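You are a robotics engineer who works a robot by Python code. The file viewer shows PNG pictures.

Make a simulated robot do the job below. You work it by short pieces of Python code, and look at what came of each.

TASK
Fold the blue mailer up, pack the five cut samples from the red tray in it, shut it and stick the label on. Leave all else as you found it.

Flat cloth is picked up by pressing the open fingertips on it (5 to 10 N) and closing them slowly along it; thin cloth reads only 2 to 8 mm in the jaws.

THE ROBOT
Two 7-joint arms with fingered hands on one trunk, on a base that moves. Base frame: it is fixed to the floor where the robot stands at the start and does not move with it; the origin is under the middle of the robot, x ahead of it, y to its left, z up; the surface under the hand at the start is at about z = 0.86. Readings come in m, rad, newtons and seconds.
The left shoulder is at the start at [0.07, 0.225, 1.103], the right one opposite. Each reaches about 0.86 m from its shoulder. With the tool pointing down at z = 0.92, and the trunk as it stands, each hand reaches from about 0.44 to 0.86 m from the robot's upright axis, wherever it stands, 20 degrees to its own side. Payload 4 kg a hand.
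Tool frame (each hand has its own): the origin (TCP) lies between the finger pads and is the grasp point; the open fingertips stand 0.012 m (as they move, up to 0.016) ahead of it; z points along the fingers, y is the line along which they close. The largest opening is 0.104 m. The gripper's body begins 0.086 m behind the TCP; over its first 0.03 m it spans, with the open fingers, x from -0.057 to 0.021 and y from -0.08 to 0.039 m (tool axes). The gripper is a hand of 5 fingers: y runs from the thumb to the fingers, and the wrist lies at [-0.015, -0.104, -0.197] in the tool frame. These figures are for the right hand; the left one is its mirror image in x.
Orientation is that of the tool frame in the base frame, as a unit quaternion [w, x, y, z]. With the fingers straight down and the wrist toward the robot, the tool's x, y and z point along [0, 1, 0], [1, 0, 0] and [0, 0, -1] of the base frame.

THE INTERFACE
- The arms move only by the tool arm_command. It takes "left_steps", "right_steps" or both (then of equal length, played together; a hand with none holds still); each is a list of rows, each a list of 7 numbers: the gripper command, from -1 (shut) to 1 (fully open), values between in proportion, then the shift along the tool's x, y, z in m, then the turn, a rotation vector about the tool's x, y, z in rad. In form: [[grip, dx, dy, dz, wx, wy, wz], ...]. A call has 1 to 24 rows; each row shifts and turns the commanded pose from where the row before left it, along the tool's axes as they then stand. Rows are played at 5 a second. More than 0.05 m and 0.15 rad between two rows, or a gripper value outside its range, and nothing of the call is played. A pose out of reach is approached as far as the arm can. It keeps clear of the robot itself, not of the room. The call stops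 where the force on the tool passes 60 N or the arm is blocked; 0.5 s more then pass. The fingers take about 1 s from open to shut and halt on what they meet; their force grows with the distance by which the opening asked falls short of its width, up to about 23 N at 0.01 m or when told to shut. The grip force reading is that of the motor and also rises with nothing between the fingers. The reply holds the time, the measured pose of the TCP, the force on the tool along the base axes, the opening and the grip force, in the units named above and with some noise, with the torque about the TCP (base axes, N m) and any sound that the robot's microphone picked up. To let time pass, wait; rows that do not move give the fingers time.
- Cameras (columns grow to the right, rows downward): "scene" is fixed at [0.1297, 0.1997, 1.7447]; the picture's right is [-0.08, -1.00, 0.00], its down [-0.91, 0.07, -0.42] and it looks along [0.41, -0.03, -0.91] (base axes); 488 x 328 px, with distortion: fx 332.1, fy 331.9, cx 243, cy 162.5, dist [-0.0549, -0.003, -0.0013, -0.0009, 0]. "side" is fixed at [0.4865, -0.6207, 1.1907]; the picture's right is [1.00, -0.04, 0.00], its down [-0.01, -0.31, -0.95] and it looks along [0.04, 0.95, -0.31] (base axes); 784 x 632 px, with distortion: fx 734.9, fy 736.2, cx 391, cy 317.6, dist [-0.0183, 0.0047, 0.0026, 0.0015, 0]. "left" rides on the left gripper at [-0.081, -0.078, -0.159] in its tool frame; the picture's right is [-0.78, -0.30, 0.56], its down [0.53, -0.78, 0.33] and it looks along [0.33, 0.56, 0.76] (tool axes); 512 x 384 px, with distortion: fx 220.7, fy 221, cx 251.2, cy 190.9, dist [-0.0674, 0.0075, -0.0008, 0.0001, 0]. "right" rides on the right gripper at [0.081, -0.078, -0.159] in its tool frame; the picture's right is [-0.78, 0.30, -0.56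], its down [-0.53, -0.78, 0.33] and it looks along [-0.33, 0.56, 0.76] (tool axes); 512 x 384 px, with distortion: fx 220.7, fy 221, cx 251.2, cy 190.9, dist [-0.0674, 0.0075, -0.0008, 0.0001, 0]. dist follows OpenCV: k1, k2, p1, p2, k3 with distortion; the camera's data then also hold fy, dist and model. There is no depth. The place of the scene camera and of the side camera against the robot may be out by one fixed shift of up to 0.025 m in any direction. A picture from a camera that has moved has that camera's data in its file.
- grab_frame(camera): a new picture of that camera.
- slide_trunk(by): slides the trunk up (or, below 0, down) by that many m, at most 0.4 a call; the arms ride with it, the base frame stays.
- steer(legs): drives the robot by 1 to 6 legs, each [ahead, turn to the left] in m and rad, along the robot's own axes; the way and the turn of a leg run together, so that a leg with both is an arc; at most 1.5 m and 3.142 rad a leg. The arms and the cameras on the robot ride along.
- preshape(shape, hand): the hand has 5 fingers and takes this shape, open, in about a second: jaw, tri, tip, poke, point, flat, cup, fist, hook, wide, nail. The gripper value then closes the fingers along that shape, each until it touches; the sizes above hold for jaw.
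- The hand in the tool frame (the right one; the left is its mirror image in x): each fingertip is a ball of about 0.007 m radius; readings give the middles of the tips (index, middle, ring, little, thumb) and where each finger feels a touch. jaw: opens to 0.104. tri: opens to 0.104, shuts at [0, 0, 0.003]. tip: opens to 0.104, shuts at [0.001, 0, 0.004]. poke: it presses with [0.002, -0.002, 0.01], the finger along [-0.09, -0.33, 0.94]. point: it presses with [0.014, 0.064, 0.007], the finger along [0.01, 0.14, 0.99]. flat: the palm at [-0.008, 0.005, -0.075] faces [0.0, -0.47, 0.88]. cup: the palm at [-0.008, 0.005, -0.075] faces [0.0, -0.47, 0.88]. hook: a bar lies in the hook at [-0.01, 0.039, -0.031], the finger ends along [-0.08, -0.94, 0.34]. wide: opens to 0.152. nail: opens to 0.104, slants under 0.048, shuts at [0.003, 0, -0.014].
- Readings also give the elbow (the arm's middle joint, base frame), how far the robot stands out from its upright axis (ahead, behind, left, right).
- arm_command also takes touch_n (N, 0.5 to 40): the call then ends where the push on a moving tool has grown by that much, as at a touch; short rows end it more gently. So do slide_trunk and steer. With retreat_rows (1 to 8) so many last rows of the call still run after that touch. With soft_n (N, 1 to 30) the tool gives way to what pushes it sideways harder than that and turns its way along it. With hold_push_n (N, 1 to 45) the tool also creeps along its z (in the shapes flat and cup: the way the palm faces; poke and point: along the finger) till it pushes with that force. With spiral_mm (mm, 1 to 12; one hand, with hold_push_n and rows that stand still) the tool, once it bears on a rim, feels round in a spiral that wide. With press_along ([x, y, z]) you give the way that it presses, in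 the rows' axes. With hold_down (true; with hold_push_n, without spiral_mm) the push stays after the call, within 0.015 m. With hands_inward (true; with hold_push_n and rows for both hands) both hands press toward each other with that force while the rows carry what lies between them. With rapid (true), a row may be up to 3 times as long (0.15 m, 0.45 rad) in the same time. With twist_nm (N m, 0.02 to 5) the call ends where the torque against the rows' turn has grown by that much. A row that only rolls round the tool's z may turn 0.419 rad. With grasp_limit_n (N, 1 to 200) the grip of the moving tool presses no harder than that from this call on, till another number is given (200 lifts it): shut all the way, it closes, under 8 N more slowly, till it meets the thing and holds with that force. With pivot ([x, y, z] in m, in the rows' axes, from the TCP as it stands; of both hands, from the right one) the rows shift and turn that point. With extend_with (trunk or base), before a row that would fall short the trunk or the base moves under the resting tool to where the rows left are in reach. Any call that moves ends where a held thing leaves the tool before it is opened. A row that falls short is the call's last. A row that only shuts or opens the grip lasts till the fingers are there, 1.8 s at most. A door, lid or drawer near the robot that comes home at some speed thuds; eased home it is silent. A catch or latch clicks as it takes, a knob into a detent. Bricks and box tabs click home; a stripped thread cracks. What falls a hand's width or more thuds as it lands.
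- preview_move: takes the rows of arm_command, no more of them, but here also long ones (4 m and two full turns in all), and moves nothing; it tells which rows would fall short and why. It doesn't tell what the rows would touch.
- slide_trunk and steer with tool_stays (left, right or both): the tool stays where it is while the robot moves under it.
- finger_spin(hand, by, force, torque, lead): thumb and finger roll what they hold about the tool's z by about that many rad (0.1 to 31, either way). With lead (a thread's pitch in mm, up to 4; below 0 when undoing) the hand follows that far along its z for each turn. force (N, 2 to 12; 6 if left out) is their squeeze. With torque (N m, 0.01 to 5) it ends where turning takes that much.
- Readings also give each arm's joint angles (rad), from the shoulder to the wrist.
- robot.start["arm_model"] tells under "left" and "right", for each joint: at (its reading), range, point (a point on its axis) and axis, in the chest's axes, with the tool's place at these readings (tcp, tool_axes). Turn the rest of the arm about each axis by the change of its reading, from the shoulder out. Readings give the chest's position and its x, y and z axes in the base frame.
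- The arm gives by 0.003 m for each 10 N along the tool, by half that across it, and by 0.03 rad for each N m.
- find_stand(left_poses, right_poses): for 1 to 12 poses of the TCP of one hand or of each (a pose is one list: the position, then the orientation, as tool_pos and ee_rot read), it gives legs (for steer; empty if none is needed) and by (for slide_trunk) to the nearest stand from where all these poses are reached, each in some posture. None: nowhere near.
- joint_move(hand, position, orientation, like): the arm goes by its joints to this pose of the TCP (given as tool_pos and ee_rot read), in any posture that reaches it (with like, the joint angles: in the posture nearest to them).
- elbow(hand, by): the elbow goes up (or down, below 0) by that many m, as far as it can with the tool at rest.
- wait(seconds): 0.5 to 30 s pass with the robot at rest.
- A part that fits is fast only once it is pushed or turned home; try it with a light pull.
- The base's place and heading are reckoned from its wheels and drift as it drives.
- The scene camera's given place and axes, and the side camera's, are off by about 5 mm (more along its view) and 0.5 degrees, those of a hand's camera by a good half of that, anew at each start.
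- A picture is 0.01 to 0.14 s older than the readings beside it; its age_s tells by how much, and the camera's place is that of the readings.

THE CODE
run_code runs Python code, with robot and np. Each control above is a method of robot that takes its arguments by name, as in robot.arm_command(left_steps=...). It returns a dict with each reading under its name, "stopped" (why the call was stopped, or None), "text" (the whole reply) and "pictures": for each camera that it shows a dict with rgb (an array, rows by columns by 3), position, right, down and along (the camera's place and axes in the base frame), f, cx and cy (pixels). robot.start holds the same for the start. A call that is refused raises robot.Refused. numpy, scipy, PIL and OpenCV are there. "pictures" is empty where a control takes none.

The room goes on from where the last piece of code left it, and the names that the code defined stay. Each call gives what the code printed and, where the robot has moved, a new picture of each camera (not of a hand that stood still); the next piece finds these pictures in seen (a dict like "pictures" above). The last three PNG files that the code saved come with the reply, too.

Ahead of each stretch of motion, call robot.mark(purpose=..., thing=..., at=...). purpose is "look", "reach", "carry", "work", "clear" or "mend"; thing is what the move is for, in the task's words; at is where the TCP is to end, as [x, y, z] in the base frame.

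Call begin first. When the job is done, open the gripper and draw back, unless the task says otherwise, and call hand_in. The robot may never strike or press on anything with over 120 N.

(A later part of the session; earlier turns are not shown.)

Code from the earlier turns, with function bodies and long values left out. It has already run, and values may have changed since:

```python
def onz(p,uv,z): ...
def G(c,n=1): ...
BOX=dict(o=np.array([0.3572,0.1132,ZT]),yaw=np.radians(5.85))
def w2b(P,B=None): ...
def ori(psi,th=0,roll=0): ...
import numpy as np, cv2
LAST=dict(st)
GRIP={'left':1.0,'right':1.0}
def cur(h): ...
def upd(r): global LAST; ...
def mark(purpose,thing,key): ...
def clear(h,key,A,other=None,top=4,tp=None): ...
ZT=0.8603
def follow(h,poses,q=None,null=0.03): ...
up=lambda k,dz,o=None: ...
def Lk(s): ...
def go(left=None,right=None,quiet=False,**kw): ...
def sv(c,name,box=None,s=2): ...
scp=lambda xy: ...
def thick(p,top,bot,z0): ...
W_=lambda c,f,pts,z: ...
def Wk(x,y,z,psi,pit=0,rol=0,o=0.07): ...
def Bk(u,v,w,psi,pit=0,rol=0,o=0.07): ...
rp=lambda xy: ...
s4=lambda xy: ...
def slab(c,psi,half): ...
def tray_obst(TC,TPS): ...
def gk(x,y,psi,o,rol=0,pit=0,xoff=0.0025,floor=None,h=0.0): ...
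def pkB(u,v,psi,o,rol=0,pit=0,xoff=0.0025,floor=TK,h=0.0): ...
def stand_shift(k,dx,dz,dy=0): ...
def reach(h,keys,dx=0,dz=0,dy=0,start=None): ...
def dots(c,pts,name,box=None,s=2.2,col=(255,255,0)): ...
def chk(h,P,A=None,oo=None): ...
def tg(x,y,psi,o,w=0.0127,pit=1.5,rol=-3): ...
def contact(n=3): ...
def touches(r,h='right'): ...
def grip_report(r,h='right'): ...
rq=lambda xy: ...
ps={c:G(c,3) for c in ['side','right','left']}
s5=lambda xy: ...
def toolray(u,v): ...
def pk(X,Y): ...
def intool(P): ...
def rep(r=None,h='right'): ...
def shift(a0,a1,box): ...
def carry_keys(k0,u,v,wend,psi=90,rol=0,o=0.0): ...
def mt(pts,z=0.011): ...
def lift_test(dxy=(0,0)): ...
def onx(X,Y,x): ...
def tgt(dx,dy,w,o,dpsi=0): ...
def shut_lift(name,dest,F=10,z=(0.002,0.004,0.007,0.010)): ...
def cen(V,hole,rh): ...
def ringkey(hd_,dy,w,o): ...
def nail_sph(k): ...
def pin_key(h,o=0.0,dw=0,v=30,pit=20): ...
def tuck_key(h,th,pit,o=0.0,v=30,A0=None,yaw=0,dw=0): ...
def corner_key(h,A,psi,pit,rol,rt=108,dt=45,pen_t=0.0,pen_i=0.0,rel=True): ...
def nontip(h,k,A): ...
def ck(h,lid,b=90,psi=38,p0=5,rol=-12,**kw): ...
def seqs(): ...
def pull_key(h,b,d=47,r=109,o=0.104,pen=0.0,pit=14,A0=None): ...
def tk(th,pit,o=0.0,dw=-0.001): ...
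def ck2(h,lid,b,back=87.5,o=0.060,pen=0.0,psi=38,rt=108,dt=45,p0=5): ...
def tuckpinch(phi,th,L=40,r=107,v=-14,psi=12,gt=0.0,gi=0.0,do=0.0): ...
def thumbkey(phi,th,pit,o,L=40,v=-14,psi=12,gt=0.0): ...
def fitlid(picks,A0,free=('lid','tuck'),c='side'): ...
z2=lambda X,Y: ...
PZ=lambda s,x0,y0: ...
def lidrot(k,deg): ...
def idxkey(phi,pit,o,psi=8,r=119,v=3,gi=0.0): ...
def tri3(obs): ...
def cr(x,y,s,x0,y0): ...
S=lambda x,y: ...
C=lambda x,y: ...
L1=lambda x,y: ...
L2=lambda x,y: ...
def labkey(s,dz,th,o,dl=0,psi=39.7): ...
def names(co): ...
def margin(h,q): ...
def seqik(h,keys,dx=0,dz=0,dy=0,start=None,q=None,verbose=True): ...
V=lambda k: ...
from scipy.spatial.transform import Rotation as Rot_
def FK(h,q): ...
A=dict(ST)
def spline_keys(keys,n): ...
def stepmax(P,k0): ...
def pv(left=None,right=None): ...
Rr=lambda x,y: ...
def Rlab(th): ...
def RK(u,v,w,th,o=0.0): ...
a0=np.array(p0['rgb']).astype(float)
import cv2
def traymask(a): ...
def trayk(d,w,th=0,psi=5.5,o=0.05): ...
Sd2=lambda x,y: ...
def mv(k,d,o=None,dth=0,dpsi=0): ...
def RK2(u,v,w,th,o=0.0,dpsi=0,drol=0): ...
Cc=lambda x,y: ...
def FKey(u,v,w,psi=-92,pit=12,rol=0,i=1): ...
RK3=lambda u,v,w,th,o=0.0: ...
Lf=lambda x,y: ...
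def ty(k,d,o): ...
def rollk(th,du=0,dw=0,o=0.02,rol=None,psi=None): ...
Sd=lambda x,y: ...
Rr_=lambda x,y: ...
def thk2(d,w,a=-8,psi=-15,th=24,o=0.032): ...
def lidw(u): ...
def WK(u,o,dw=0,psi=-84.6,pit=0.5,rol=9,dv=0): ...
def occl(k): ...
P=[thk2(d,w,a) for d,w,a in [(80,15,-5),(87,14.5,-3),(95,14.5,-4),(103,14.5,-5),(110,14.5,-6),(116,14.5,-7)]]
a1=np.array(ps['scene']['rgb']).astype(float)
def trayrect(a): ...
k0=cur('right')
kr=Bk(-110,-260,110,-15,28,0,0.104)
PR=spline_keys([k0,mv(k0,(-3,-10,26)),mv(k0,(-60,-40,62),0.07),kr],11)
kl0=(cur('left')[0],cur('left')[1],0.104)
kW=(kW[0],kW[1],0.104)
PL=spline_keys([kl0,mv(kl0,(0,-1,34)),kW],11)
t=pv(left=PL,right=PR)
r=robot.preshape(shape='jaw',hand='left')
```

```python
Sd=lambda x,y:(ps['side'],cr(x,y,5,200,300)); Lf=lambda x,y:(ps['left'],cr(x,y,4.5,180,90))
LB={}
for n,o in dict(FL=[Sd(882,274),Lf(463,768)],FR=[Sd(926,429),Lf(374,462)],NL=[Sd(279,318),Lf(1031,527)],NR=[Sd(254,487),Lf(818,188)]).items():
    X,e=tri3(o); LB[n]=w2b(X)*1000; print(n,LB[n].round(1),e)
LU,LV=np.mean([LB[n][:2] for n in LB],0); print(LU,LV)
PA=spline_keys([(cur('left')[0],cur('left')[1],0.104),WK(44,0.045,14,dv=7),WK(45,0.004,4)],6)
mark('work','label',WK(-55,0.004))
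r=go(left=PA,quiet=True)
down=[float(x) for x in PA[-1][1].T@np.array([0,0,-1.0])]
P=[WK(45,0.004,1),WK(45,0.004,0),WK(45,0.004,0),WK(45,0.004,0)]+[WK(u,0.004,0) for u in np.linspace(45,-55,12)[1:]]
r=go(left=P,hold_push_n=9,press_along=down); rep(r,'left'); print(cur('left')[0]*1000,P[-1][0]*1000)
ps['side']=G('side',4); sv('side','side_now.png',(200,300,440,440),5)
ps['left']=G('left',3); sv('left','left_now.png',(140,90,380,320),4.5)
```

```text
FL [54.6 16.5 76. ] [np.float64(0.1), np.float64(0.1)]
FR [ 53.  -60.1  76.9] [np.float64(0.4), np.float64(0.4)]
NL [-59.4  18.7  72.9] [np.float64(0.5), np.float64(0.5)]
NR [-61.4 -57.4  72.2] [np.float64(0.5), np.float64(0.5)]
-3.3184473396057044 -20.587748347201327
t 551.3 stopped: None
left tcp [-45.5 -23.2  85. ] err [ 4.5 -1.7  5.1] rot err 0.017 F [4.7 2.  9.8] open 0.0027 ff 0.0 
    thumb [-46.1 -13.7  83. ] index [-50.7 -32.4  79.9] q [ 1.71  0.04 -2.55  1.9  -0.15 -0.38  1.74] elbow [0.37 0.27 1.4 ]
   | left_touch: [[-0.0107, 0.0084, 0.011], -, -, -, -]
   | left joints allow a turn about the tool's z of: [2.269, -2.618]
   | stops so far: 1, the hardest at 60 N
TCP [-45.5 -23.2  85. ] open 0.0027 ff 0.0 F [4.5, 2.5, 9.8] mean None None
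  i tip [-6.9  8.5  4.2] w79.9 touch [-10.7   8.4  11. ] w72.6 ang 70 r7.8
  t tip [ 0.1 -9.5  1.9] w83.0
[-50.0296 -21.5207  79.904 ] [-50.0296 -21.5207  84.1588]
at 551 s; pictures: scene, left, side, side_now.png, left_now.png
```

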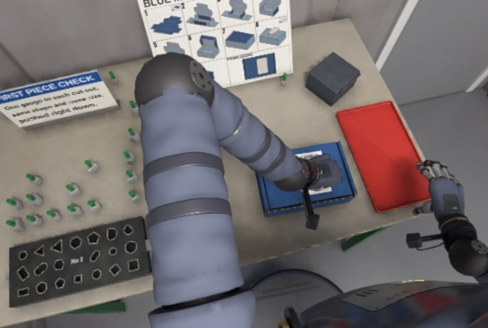

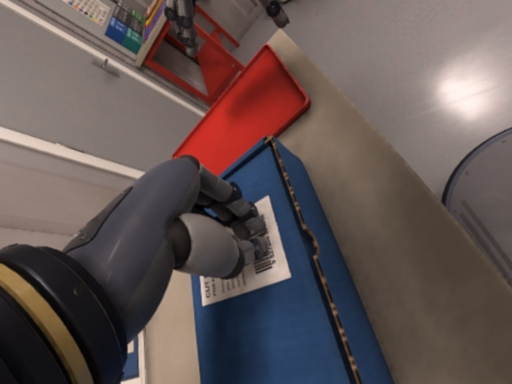

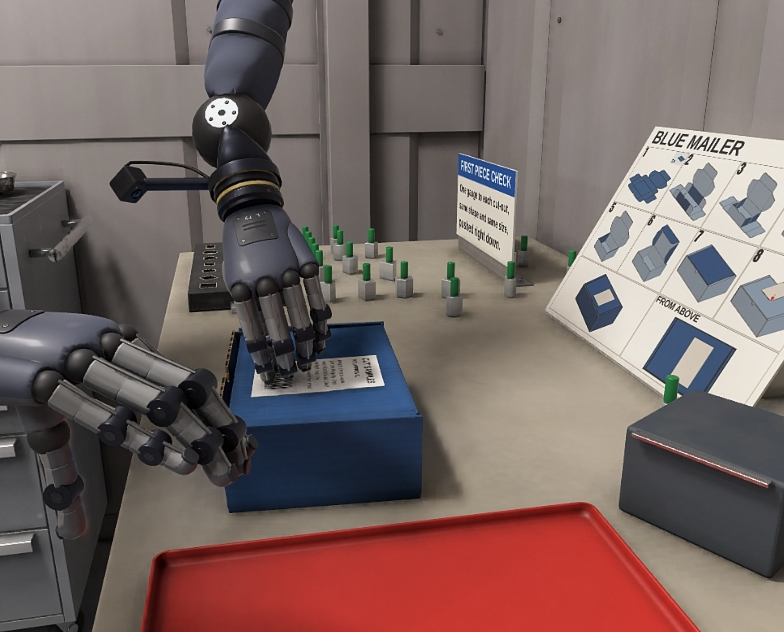

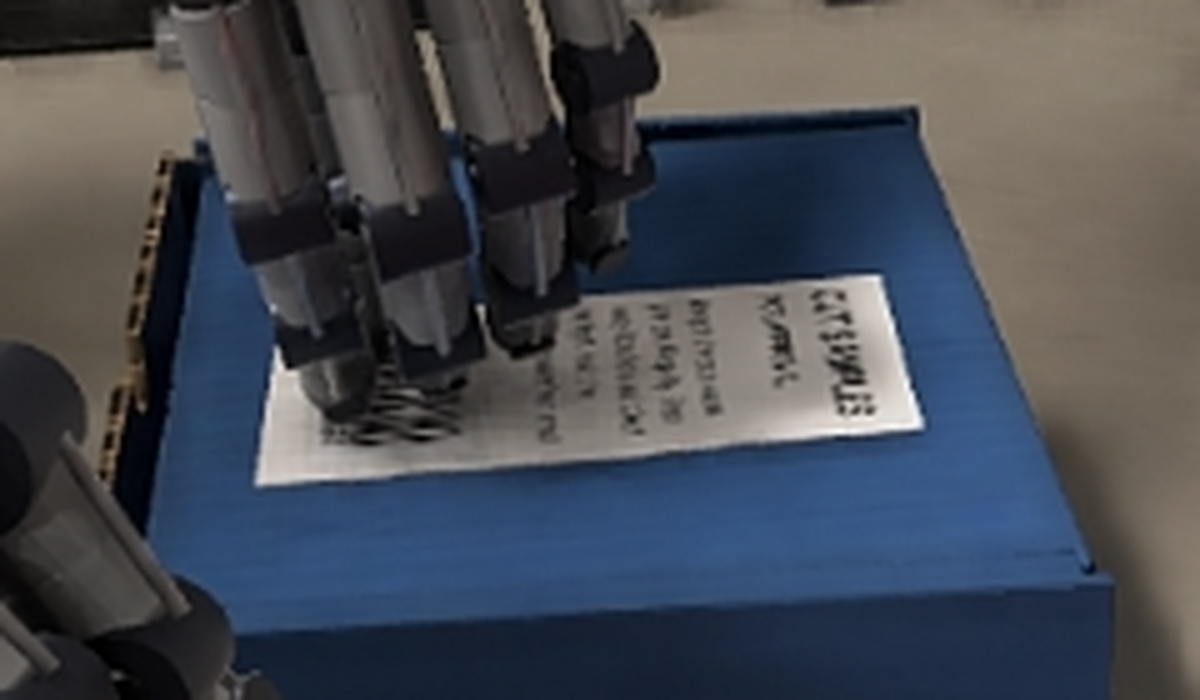

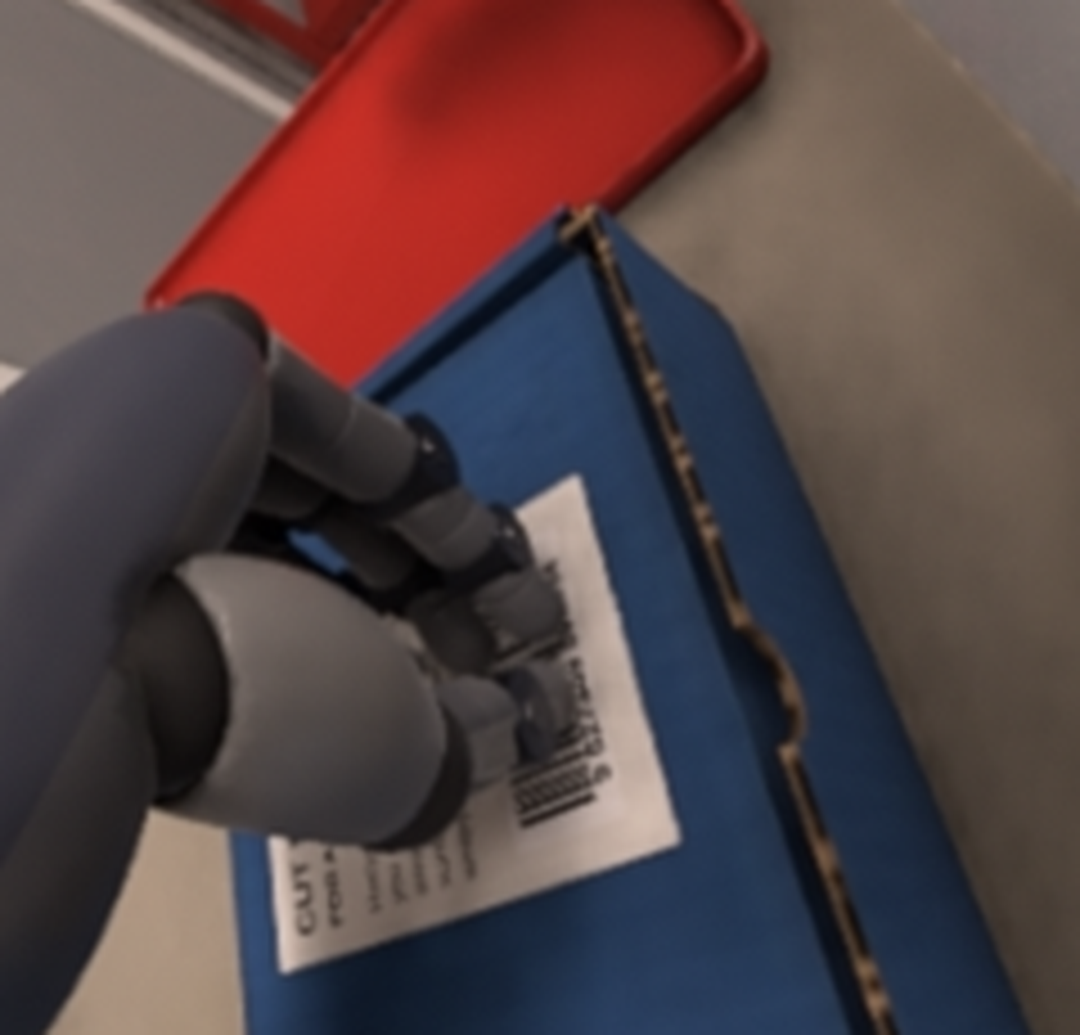

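```python
dw=(cur('left')[0][2]-WK(-55,0.004,0)[0][2])*1000; print(dw)
P=[WK(-56,o,dw+0.5,pit=p_,dv=1) for o,p_ in [(0.016,1.0),(0.031,1.3),(0.045,1.4),(0.045,1.4)]]+[WK(u,0.045,dw+0.5,pit=1.4,dv=1) for u in np.linspace(-56,51,13)[1:]]
mark('work','label',P[-1])
r=go(left=P,hold_push_n=9,press_along=down); rep(r,'left')
ps['side']=G('side',4); sv('side','side_now.png',(200,300,440,440),5)
ps['left']=G('left',3); sv('left','left_now.png',(180,90,420,320),4.5)
```

```text
-4.25484418784923
t 555.0 stopped: None
left tcp [ 54.9 -22.1  87.1] err [-1.1 -1.8  4.8] rot err 0.006 F [-3.8 -0.2  9.2] open 0.0477 ff 0.0 
    thumb [52.1 10.6 83.6] index [ 52.1 -53.3  82.8] q [ 1.66  0.1  -2.48  1.55 -0.17 -0.03  1.7 ] elbow [0.37 0.29 1.38]
   | left_touch: [[-0.0087, 0.0327, 0.0121], -, -, -, [-0.0034, -0.0376, 0.0116]]
   | left joints allow a turn about the tool's z of: [2.094, -3.316]
   | stops so far: 1, the hardest at 60 N
TCP [ 54.9 -22.1  87.1] open 0.0477 ff 0.0 F [-3.8, -0.6, 9.2] mean None None
  i tip [-6.5 30.6  4.1] w82.8 touch [-8.7 32.7 12.1] w74.6 ang 73 r8.6
  t tip [  0.  -32.9   2.7] w83.6 touch [ -3.4 -37.6  11.6] w74.1 ang 63 r10.6
at 555 s; pictures: scene, left, side, side_now.png, left_now.png
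```

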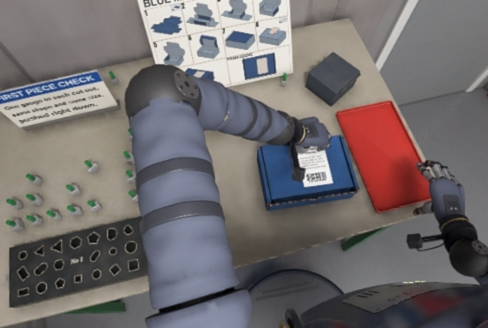

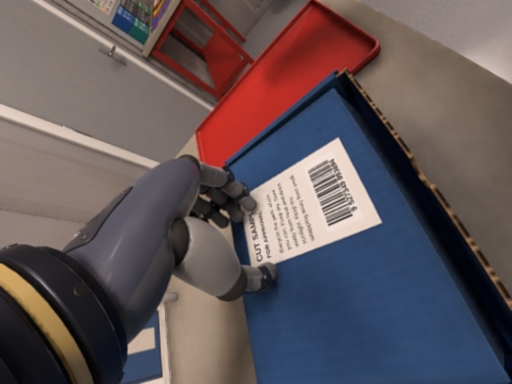

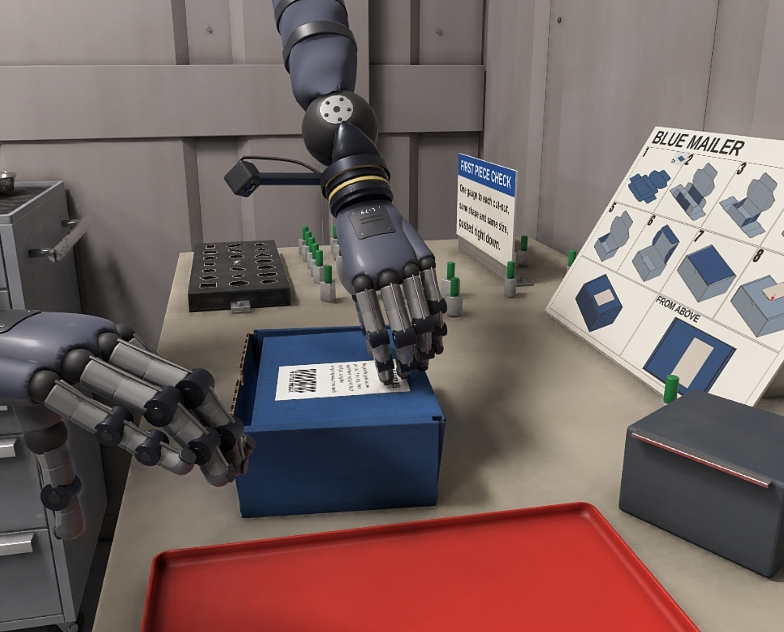

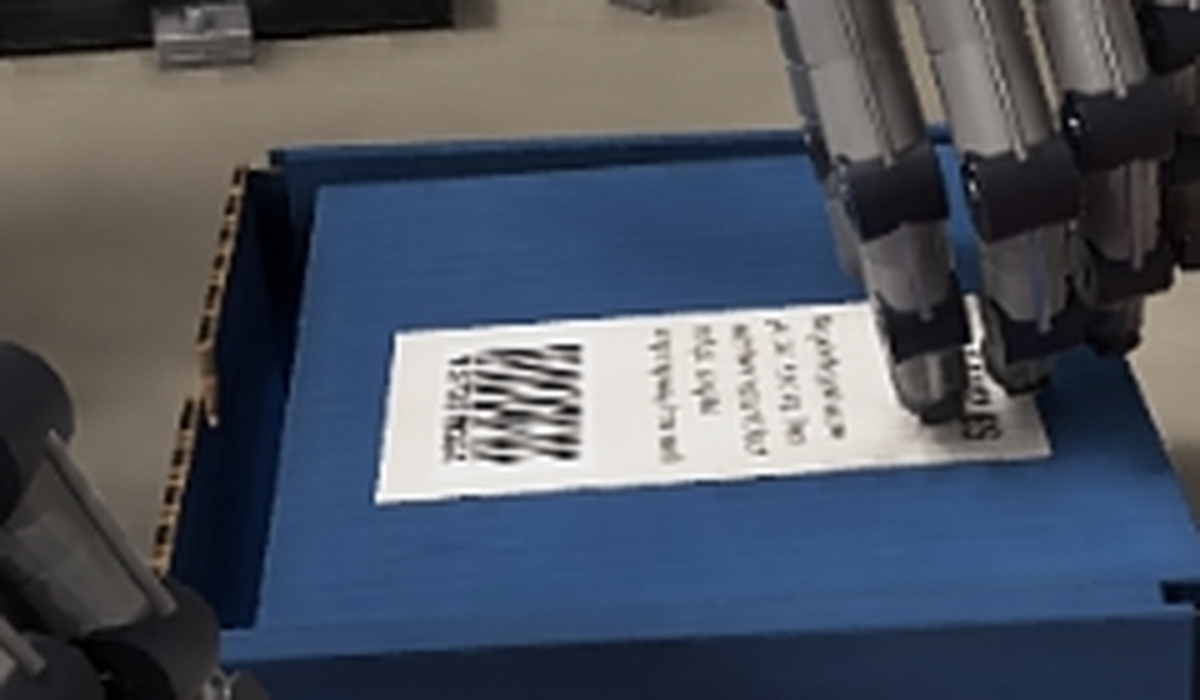

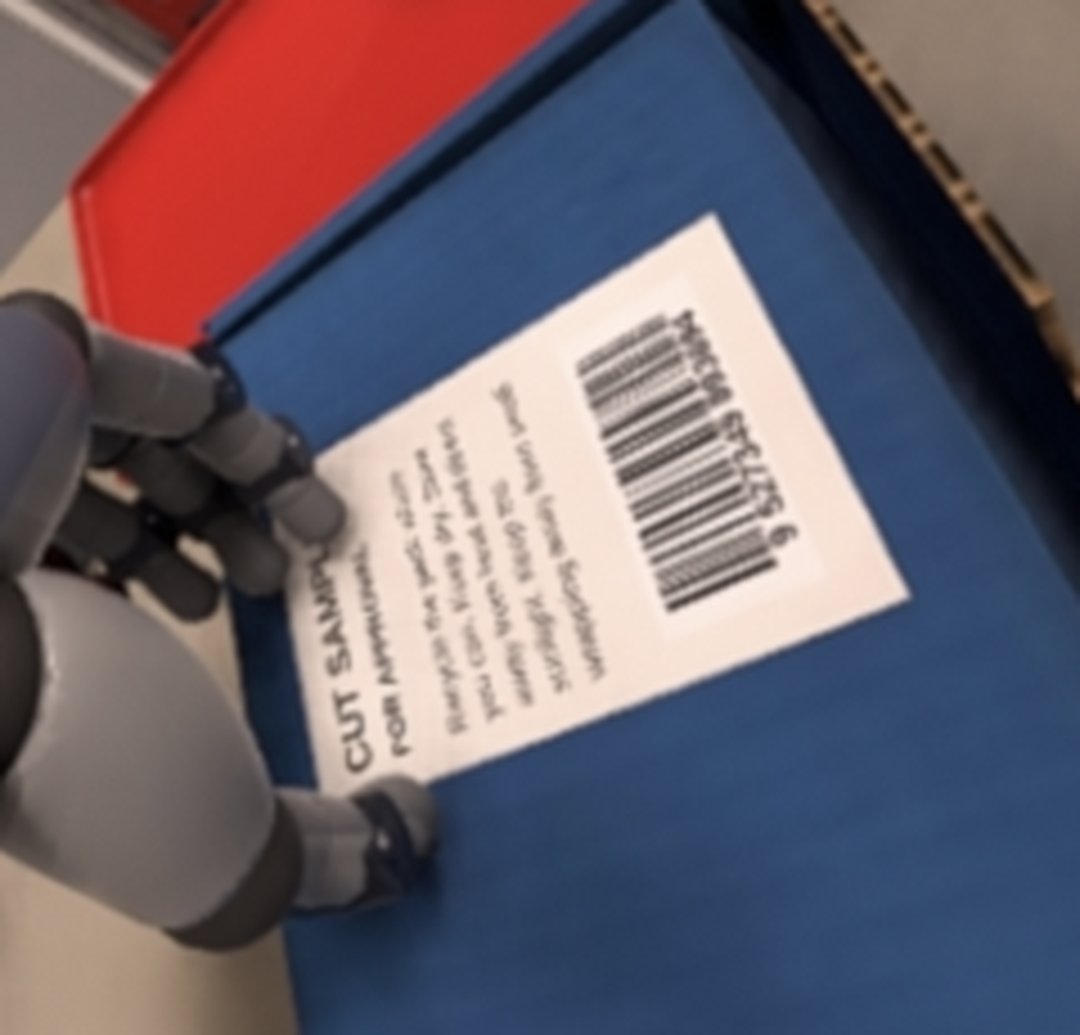

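```python
ps['side']=G('side',8); sv('side','side_now.png',(220,310,460,530),5)
ps['scene']=G('scene',10); sv('scene','scene_now.png',(240,120,385,230),8)
ps['right']=G('right',3); sv('right','right_now.png',(0,20,180,250),5)
```

```text
at 555 s; pictures: side_now.png, scene_now.png, right_now.png
```

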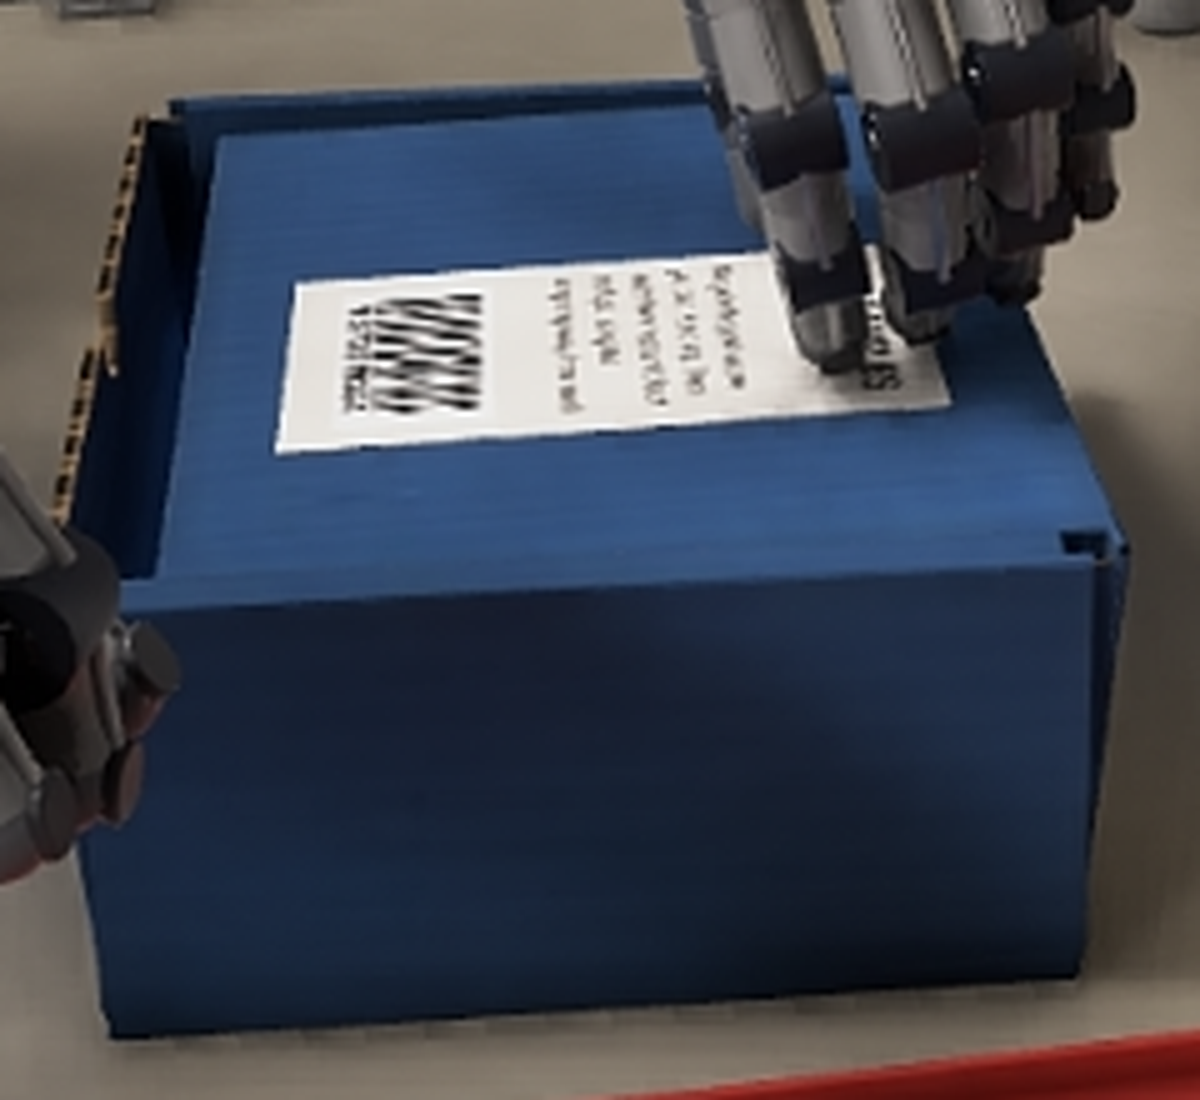

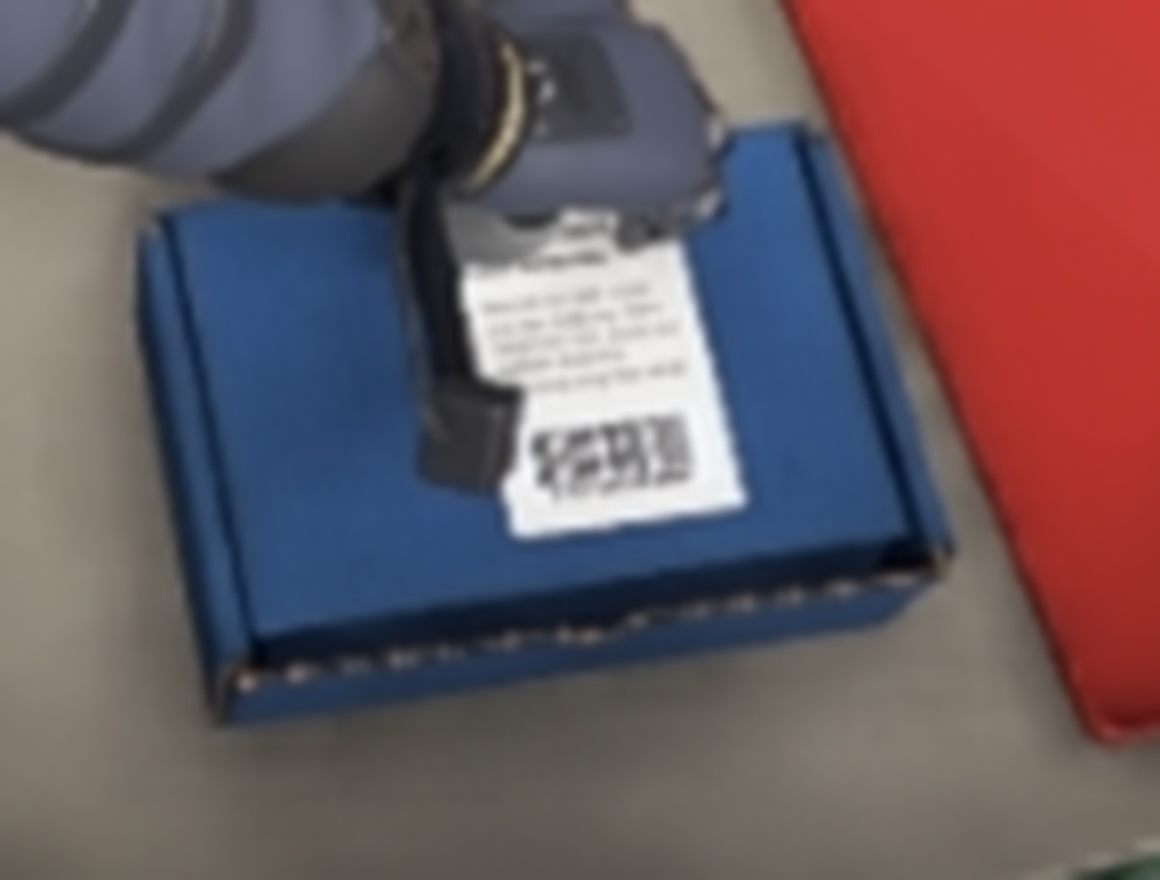

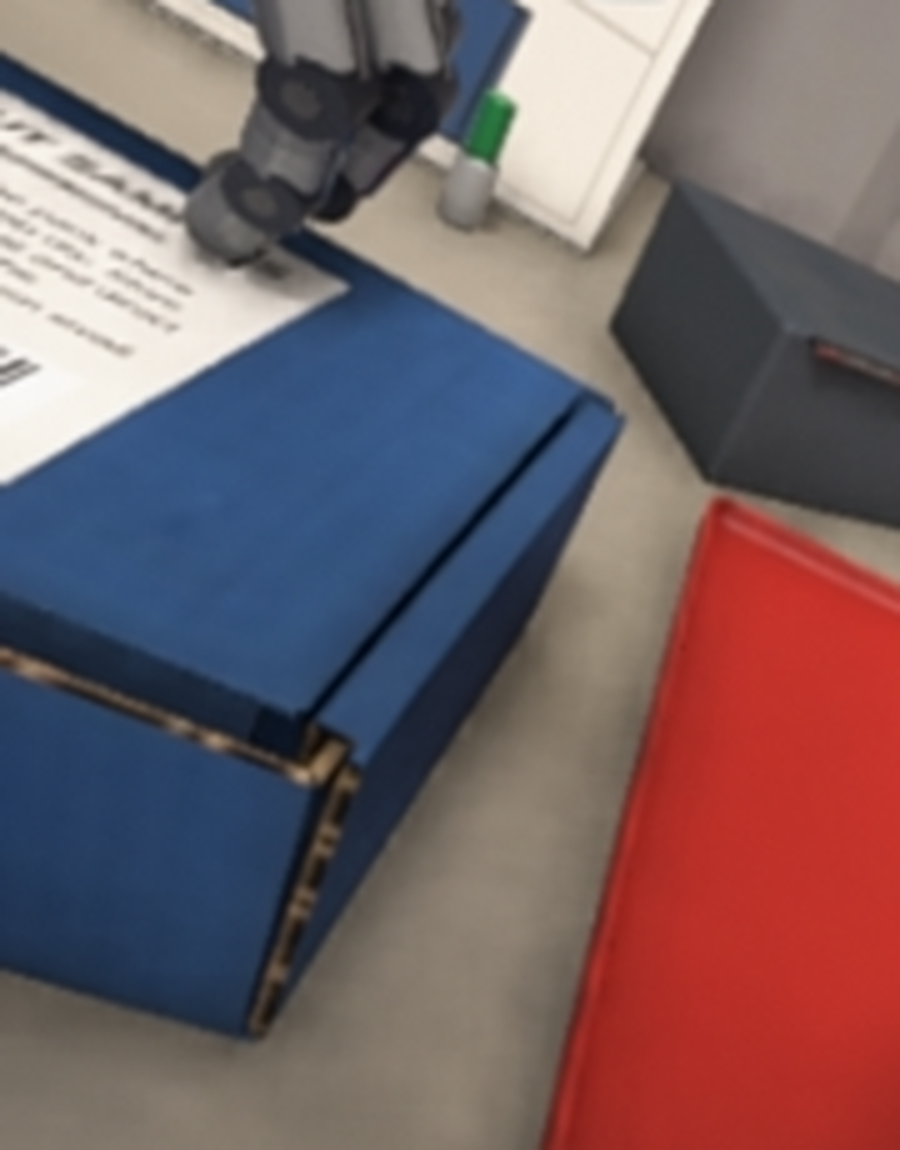

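```python
Sd=lambda x,y:(ps['side'],cr(x,y,5,220,310)); Rr_=lambda x,y:(ps['right'],cr(x,y,5,0,20)); Cc=lambda x,y:(ps['scene'],cr(x,y,8,240,120))
for n,o in dict(NL=[Sd(296,282),Lf(910,597),Cc(514,540)],NR=[Sd(275,455),Lf(714,212),Cc(747,500)],FR=[Sd(950,405),Rr_(350,288)],lidFL=[Sd(218,138),Cc(255,633)],lidFR=[Cc(905,537),Rr_(298,712)],baseFR=[Sd(110,1038),Rr_(256,1040)]).items():
    X,e=tri3(o); LB[n]=w2b(X)*1000; print(n,LB[n].round(1),e)
for n,(x,y,w) in dict(FL=(874,246,75.5),baseFR=(110,1038,0),baseBR=(1079,977,0)).items(): print(n,(w2b(onz(ps['side'],cr(x,y,5,220,310),ZT+w/1000).ravel())*1000).round(1))
pL=w2b(np.array(LAST['left_tool_pos'])); q_=LAST['left_ee_rot']; RL=Rot_.from_euler('z',-BOX['yaw']).as_matrix()@Rot_.from_quat([q_[1],q_[2],q_[3],q_[0]]).as_matrix()
print([((pL+RL@np.array(LAST['left_touch'][i]))*1000).round(1) for i in (0,4)])
```

```text
NL [-38.7   9.8  72. ] [np.float64(0.7), np.float64(0.5), np.float64(1.1)]
NR [-41.5 -67.6  72. ] [np.float64(0.2), np.float64(1.4), np.float64(1.4)]
FR [ 72.4 -71.6  75.5] [np.float64(0.1), np.float64(0.1)]
lidFL [-54.3  97.8  70.7] [np.float64(0.1), np.float64(0.1)]
lidFR [ -62.2 -116.1   70.6] [np.float64(0.1), np.float64(0.1)]
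baseFR [ -70.9 -126.5    0.4] [np.float64(0.2), np.float64(0.2)]
FL [70.7  4.  75.5]
baseFR [ -70.8 -125.5    0. ]
baseBR [  84.  -130.5    0. ]
[array([ 51.4, -55.7,  74.6]), array([49.8, 14.8, 74.1])]
at 555 s; pictures: none, as the robot has not moved
```

```python
def WK2(u,o,dw,pit=1.4):
    R=ori(-86.4,pit,9); m=np.array([-0.006,-0.0022,0.0119]); vc=-28.9-(u+40)*0.0366+1.2
    return (np.array([u,vc,lidw(u-18)+dw])/1000-R@m,R,o)
k0=cur('left')
PA=[up(k0,0.010,0.042),WK2(58,0.036,7),WK2(65,0.033,6),WK2(66,0.033,2.5)]
mark('work','label',WK2(-46,0.033,0))
r=go(left=PA,quiet=True); rep(r,'left')
P=[WK2(66,0.033,-1),WK2(66,0.033,-2),WK2(66,0.033,-2),WK2(66,0.033,-2)]+[WK2(u,0.033,-2) for u in np.linspace(66,-45,15)[1:]]
r=go(left=P,hold_push_n=9,press_along=down); rep(r,'left')
ps['side']=G('side',6); sv('side','side_now.png',(200,310,460,530),4.5)
ps['left']=G('left',3); sv('left','left_now.png',(140,90,380,320),4.5)
```

```text
TCP [ 70.8 -34.9  90.2] open 0.0324 ff 0.2 F [-0.6, -0.1, 0.0] mean None None
  i tip [-5.7 23.3  4.3] w85.6
  t tip [ -0.2 -25.1   3. ] w86.6
t 560.4 stopped: None
left tcp [-37.9 -31.5  85.6] err [ 2.9 -2.3  4.9] rot err 0.007 F [3.1 1.1 9.3] open 0.0321 ff 0.0 
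    thumb [-37.2  -6.9  82.1] index [-41.4 -55.2  81. ] q [ 1.69  0.06 -2.51  1.85 -0.1  -0.31  1.64] elbow [0.37 0.28 1.39]
   | left_touch: [-, -, -, -, [-0.0022, -0.0289, 0.0126]]
   | left joints allow a turn about the tool's z of: [2.094, -2.618]
   | stops so far: 1, the hardest at 60 N
TCP [-37.9 -31.5  85.6] open 0.0321 ff 0.0 F [3.0, 1.4, 9.3] mean None None
  i tip [-5.7 23.3  4.3] w81.0
  t tip [  1.8 -24.6   3.3] w82.1 touch [ -2.2 -28.9  12.6] w72.1 ang 64 r11.0
at 560 s; pictures: scene, left, side, side_now.png, left_now.png
```

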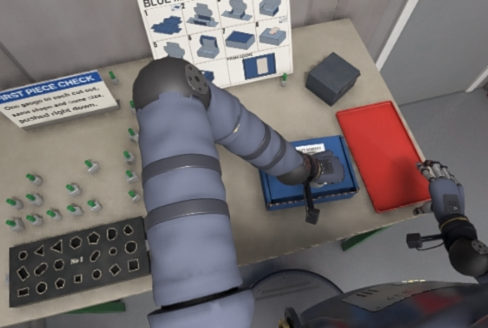

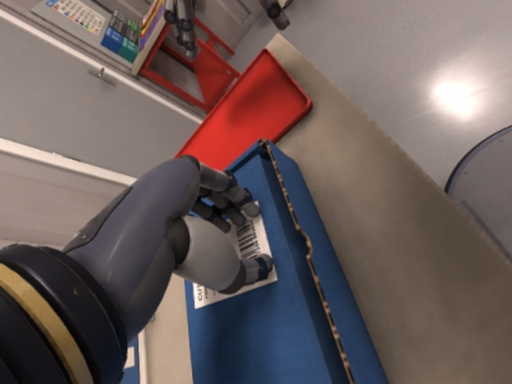

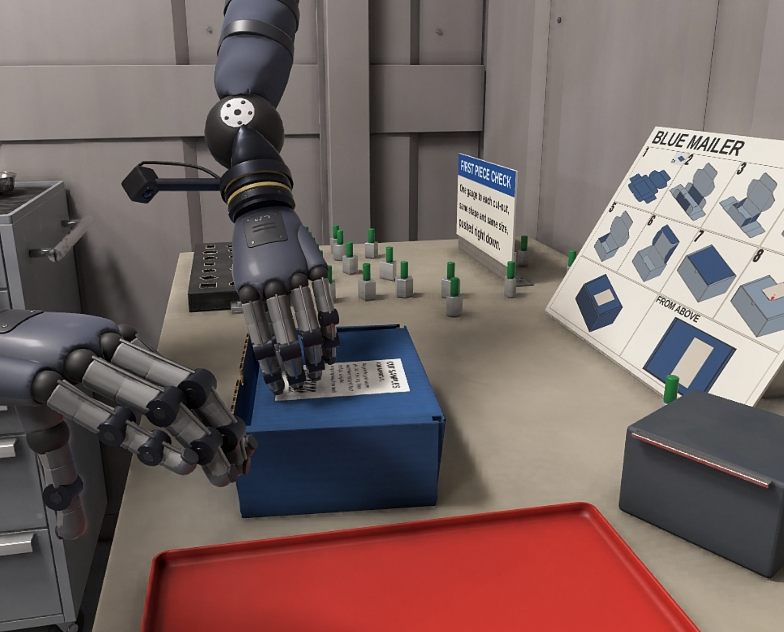

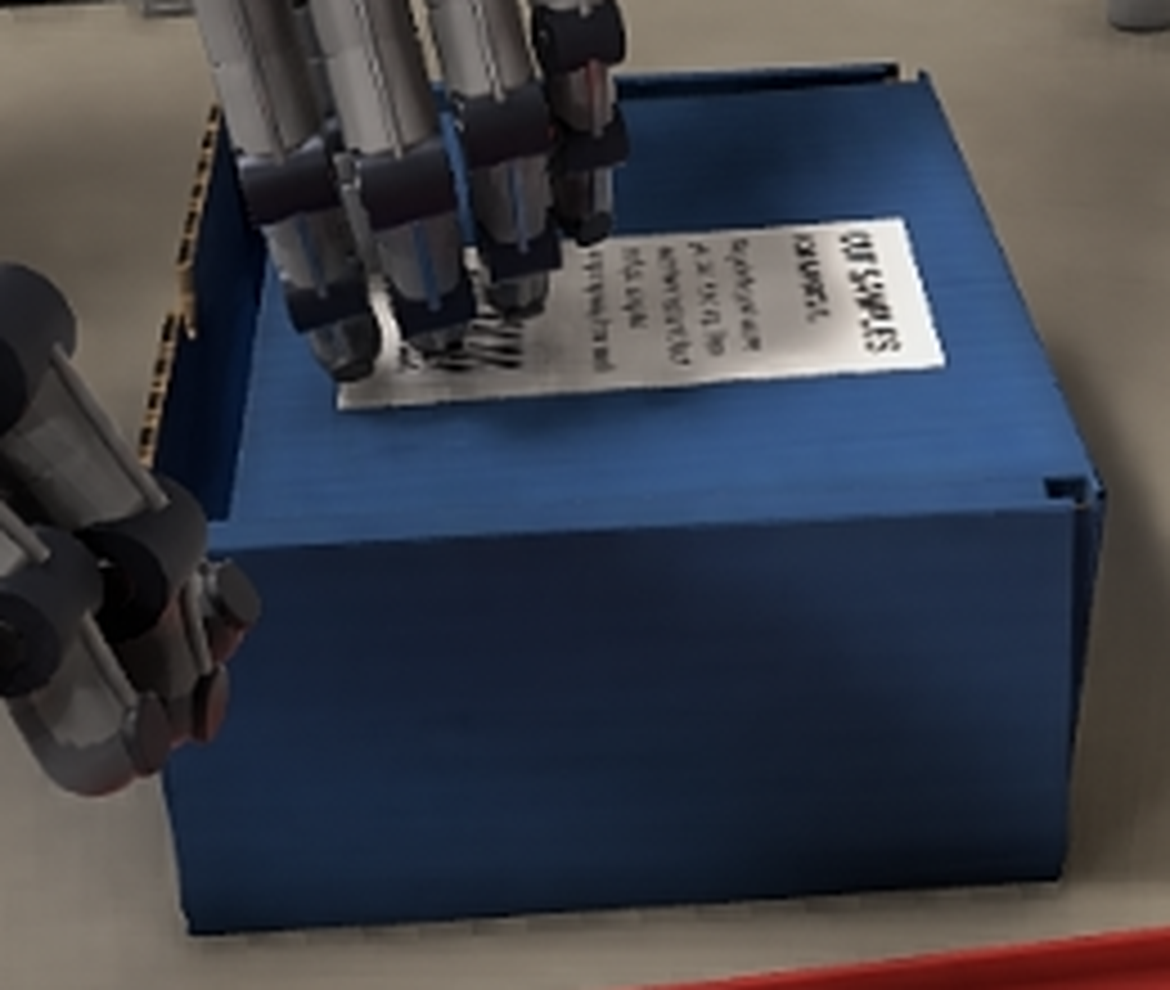

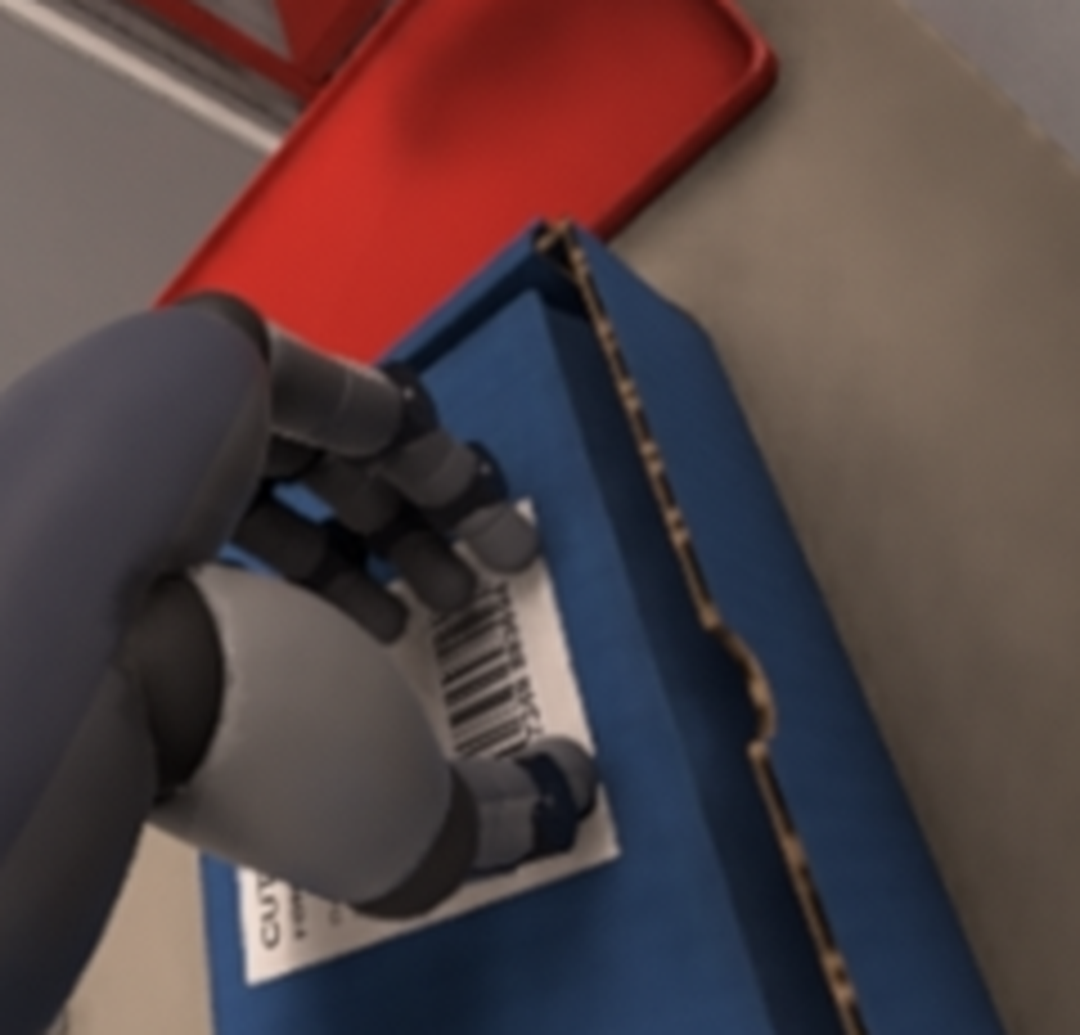

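```python
def WK3(u,dw,o=0.019,pit=0.9):
    R=ori(-84.5,pit,9); ci=np.array([-0.009,0.0085+o/2,0.012]); vc=-28.9-(u+40)*0.0366-31.5+1.5
    return (np.array([u,vc,lidw(u-18)+dw])/1000-R@ci,R,o)
k0=cur('left')
PA=[up(k0,0.009,0.03),WK3(-35,6,0.022),WK3(-35,3)]
mark('work','label',WK3(68,0))
r=go(left=PA,quiet=True); rep(r,'left')
P=[WK3(-35,0),WK3(-35,-1),WK3(-35,-1),WK3(-35,-1)]+[WK3(u,-1) for u in np.linspace(-35,68,13)[1:]]
r=go(left=P,hold_push_n=6.5,press_along=down); rep(r,'left')
ps['side']=G('side',6); sv('side','side_now.png',(200,310,460,530),4.5)
ps['left']=G('left',3); sv('left','left_now.png',(180,90,420,320),4.5)
ps['scene']=G('scene',10); sv('scene','scene_now.png',(240,120,385,230),8)
```

```text
TCP [-30.3 -41.8  86.9] open 0.0184 ff 0.0 F [-0.3, -0.1, -0.1] mean None None
  i tip [-6.1 16.9  3.9] w82.3
  t tip [  0.5 -18.3   3.3] w83.5
t 565.2 stopped: None
left tcp [ 70.8 -46.8  87.2] err [-2.5 -2.7  4.9] rot err 0.008 F [-1.8  1.4  9.3] open 0.0185 ff 0.0 
    thumb [ 70.1 -30.2  84.4] index [ 67.5 -63.   81.9] q [ 1.66  0.02 -2.49  1.45  0.12  0.03  1.48] elbow [0.37 0.27 1.38]
   | left_touch: [[-0.0097, 0.0166, 0.0128], -, -, -, [-0.0037, -0.0202, 0.0115]]
   | left joints allow a turn about the tool's z of: [1.396, -2.967]
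   | stops so far: 1, the hardest at 60 N
TCP [ 70.8 -46.8  87.2] open 0.0185 ff 0.0 F [-1.9, 1.2, 9.3] mean None None
  i tip [-5.6 15.7  4.8] w81.9 touch [-9.7 16.6 12.8] w73.4 ang 70 r9.0
  t tip [  0.6 -16.6   2.6] w84.4 touch [ -3.7 -20.2  11.5] w74.8 ang 65 r10.5
at 565 s; pictures: scene, left, side, side_now.png, left_now.png, scene_now.png
```

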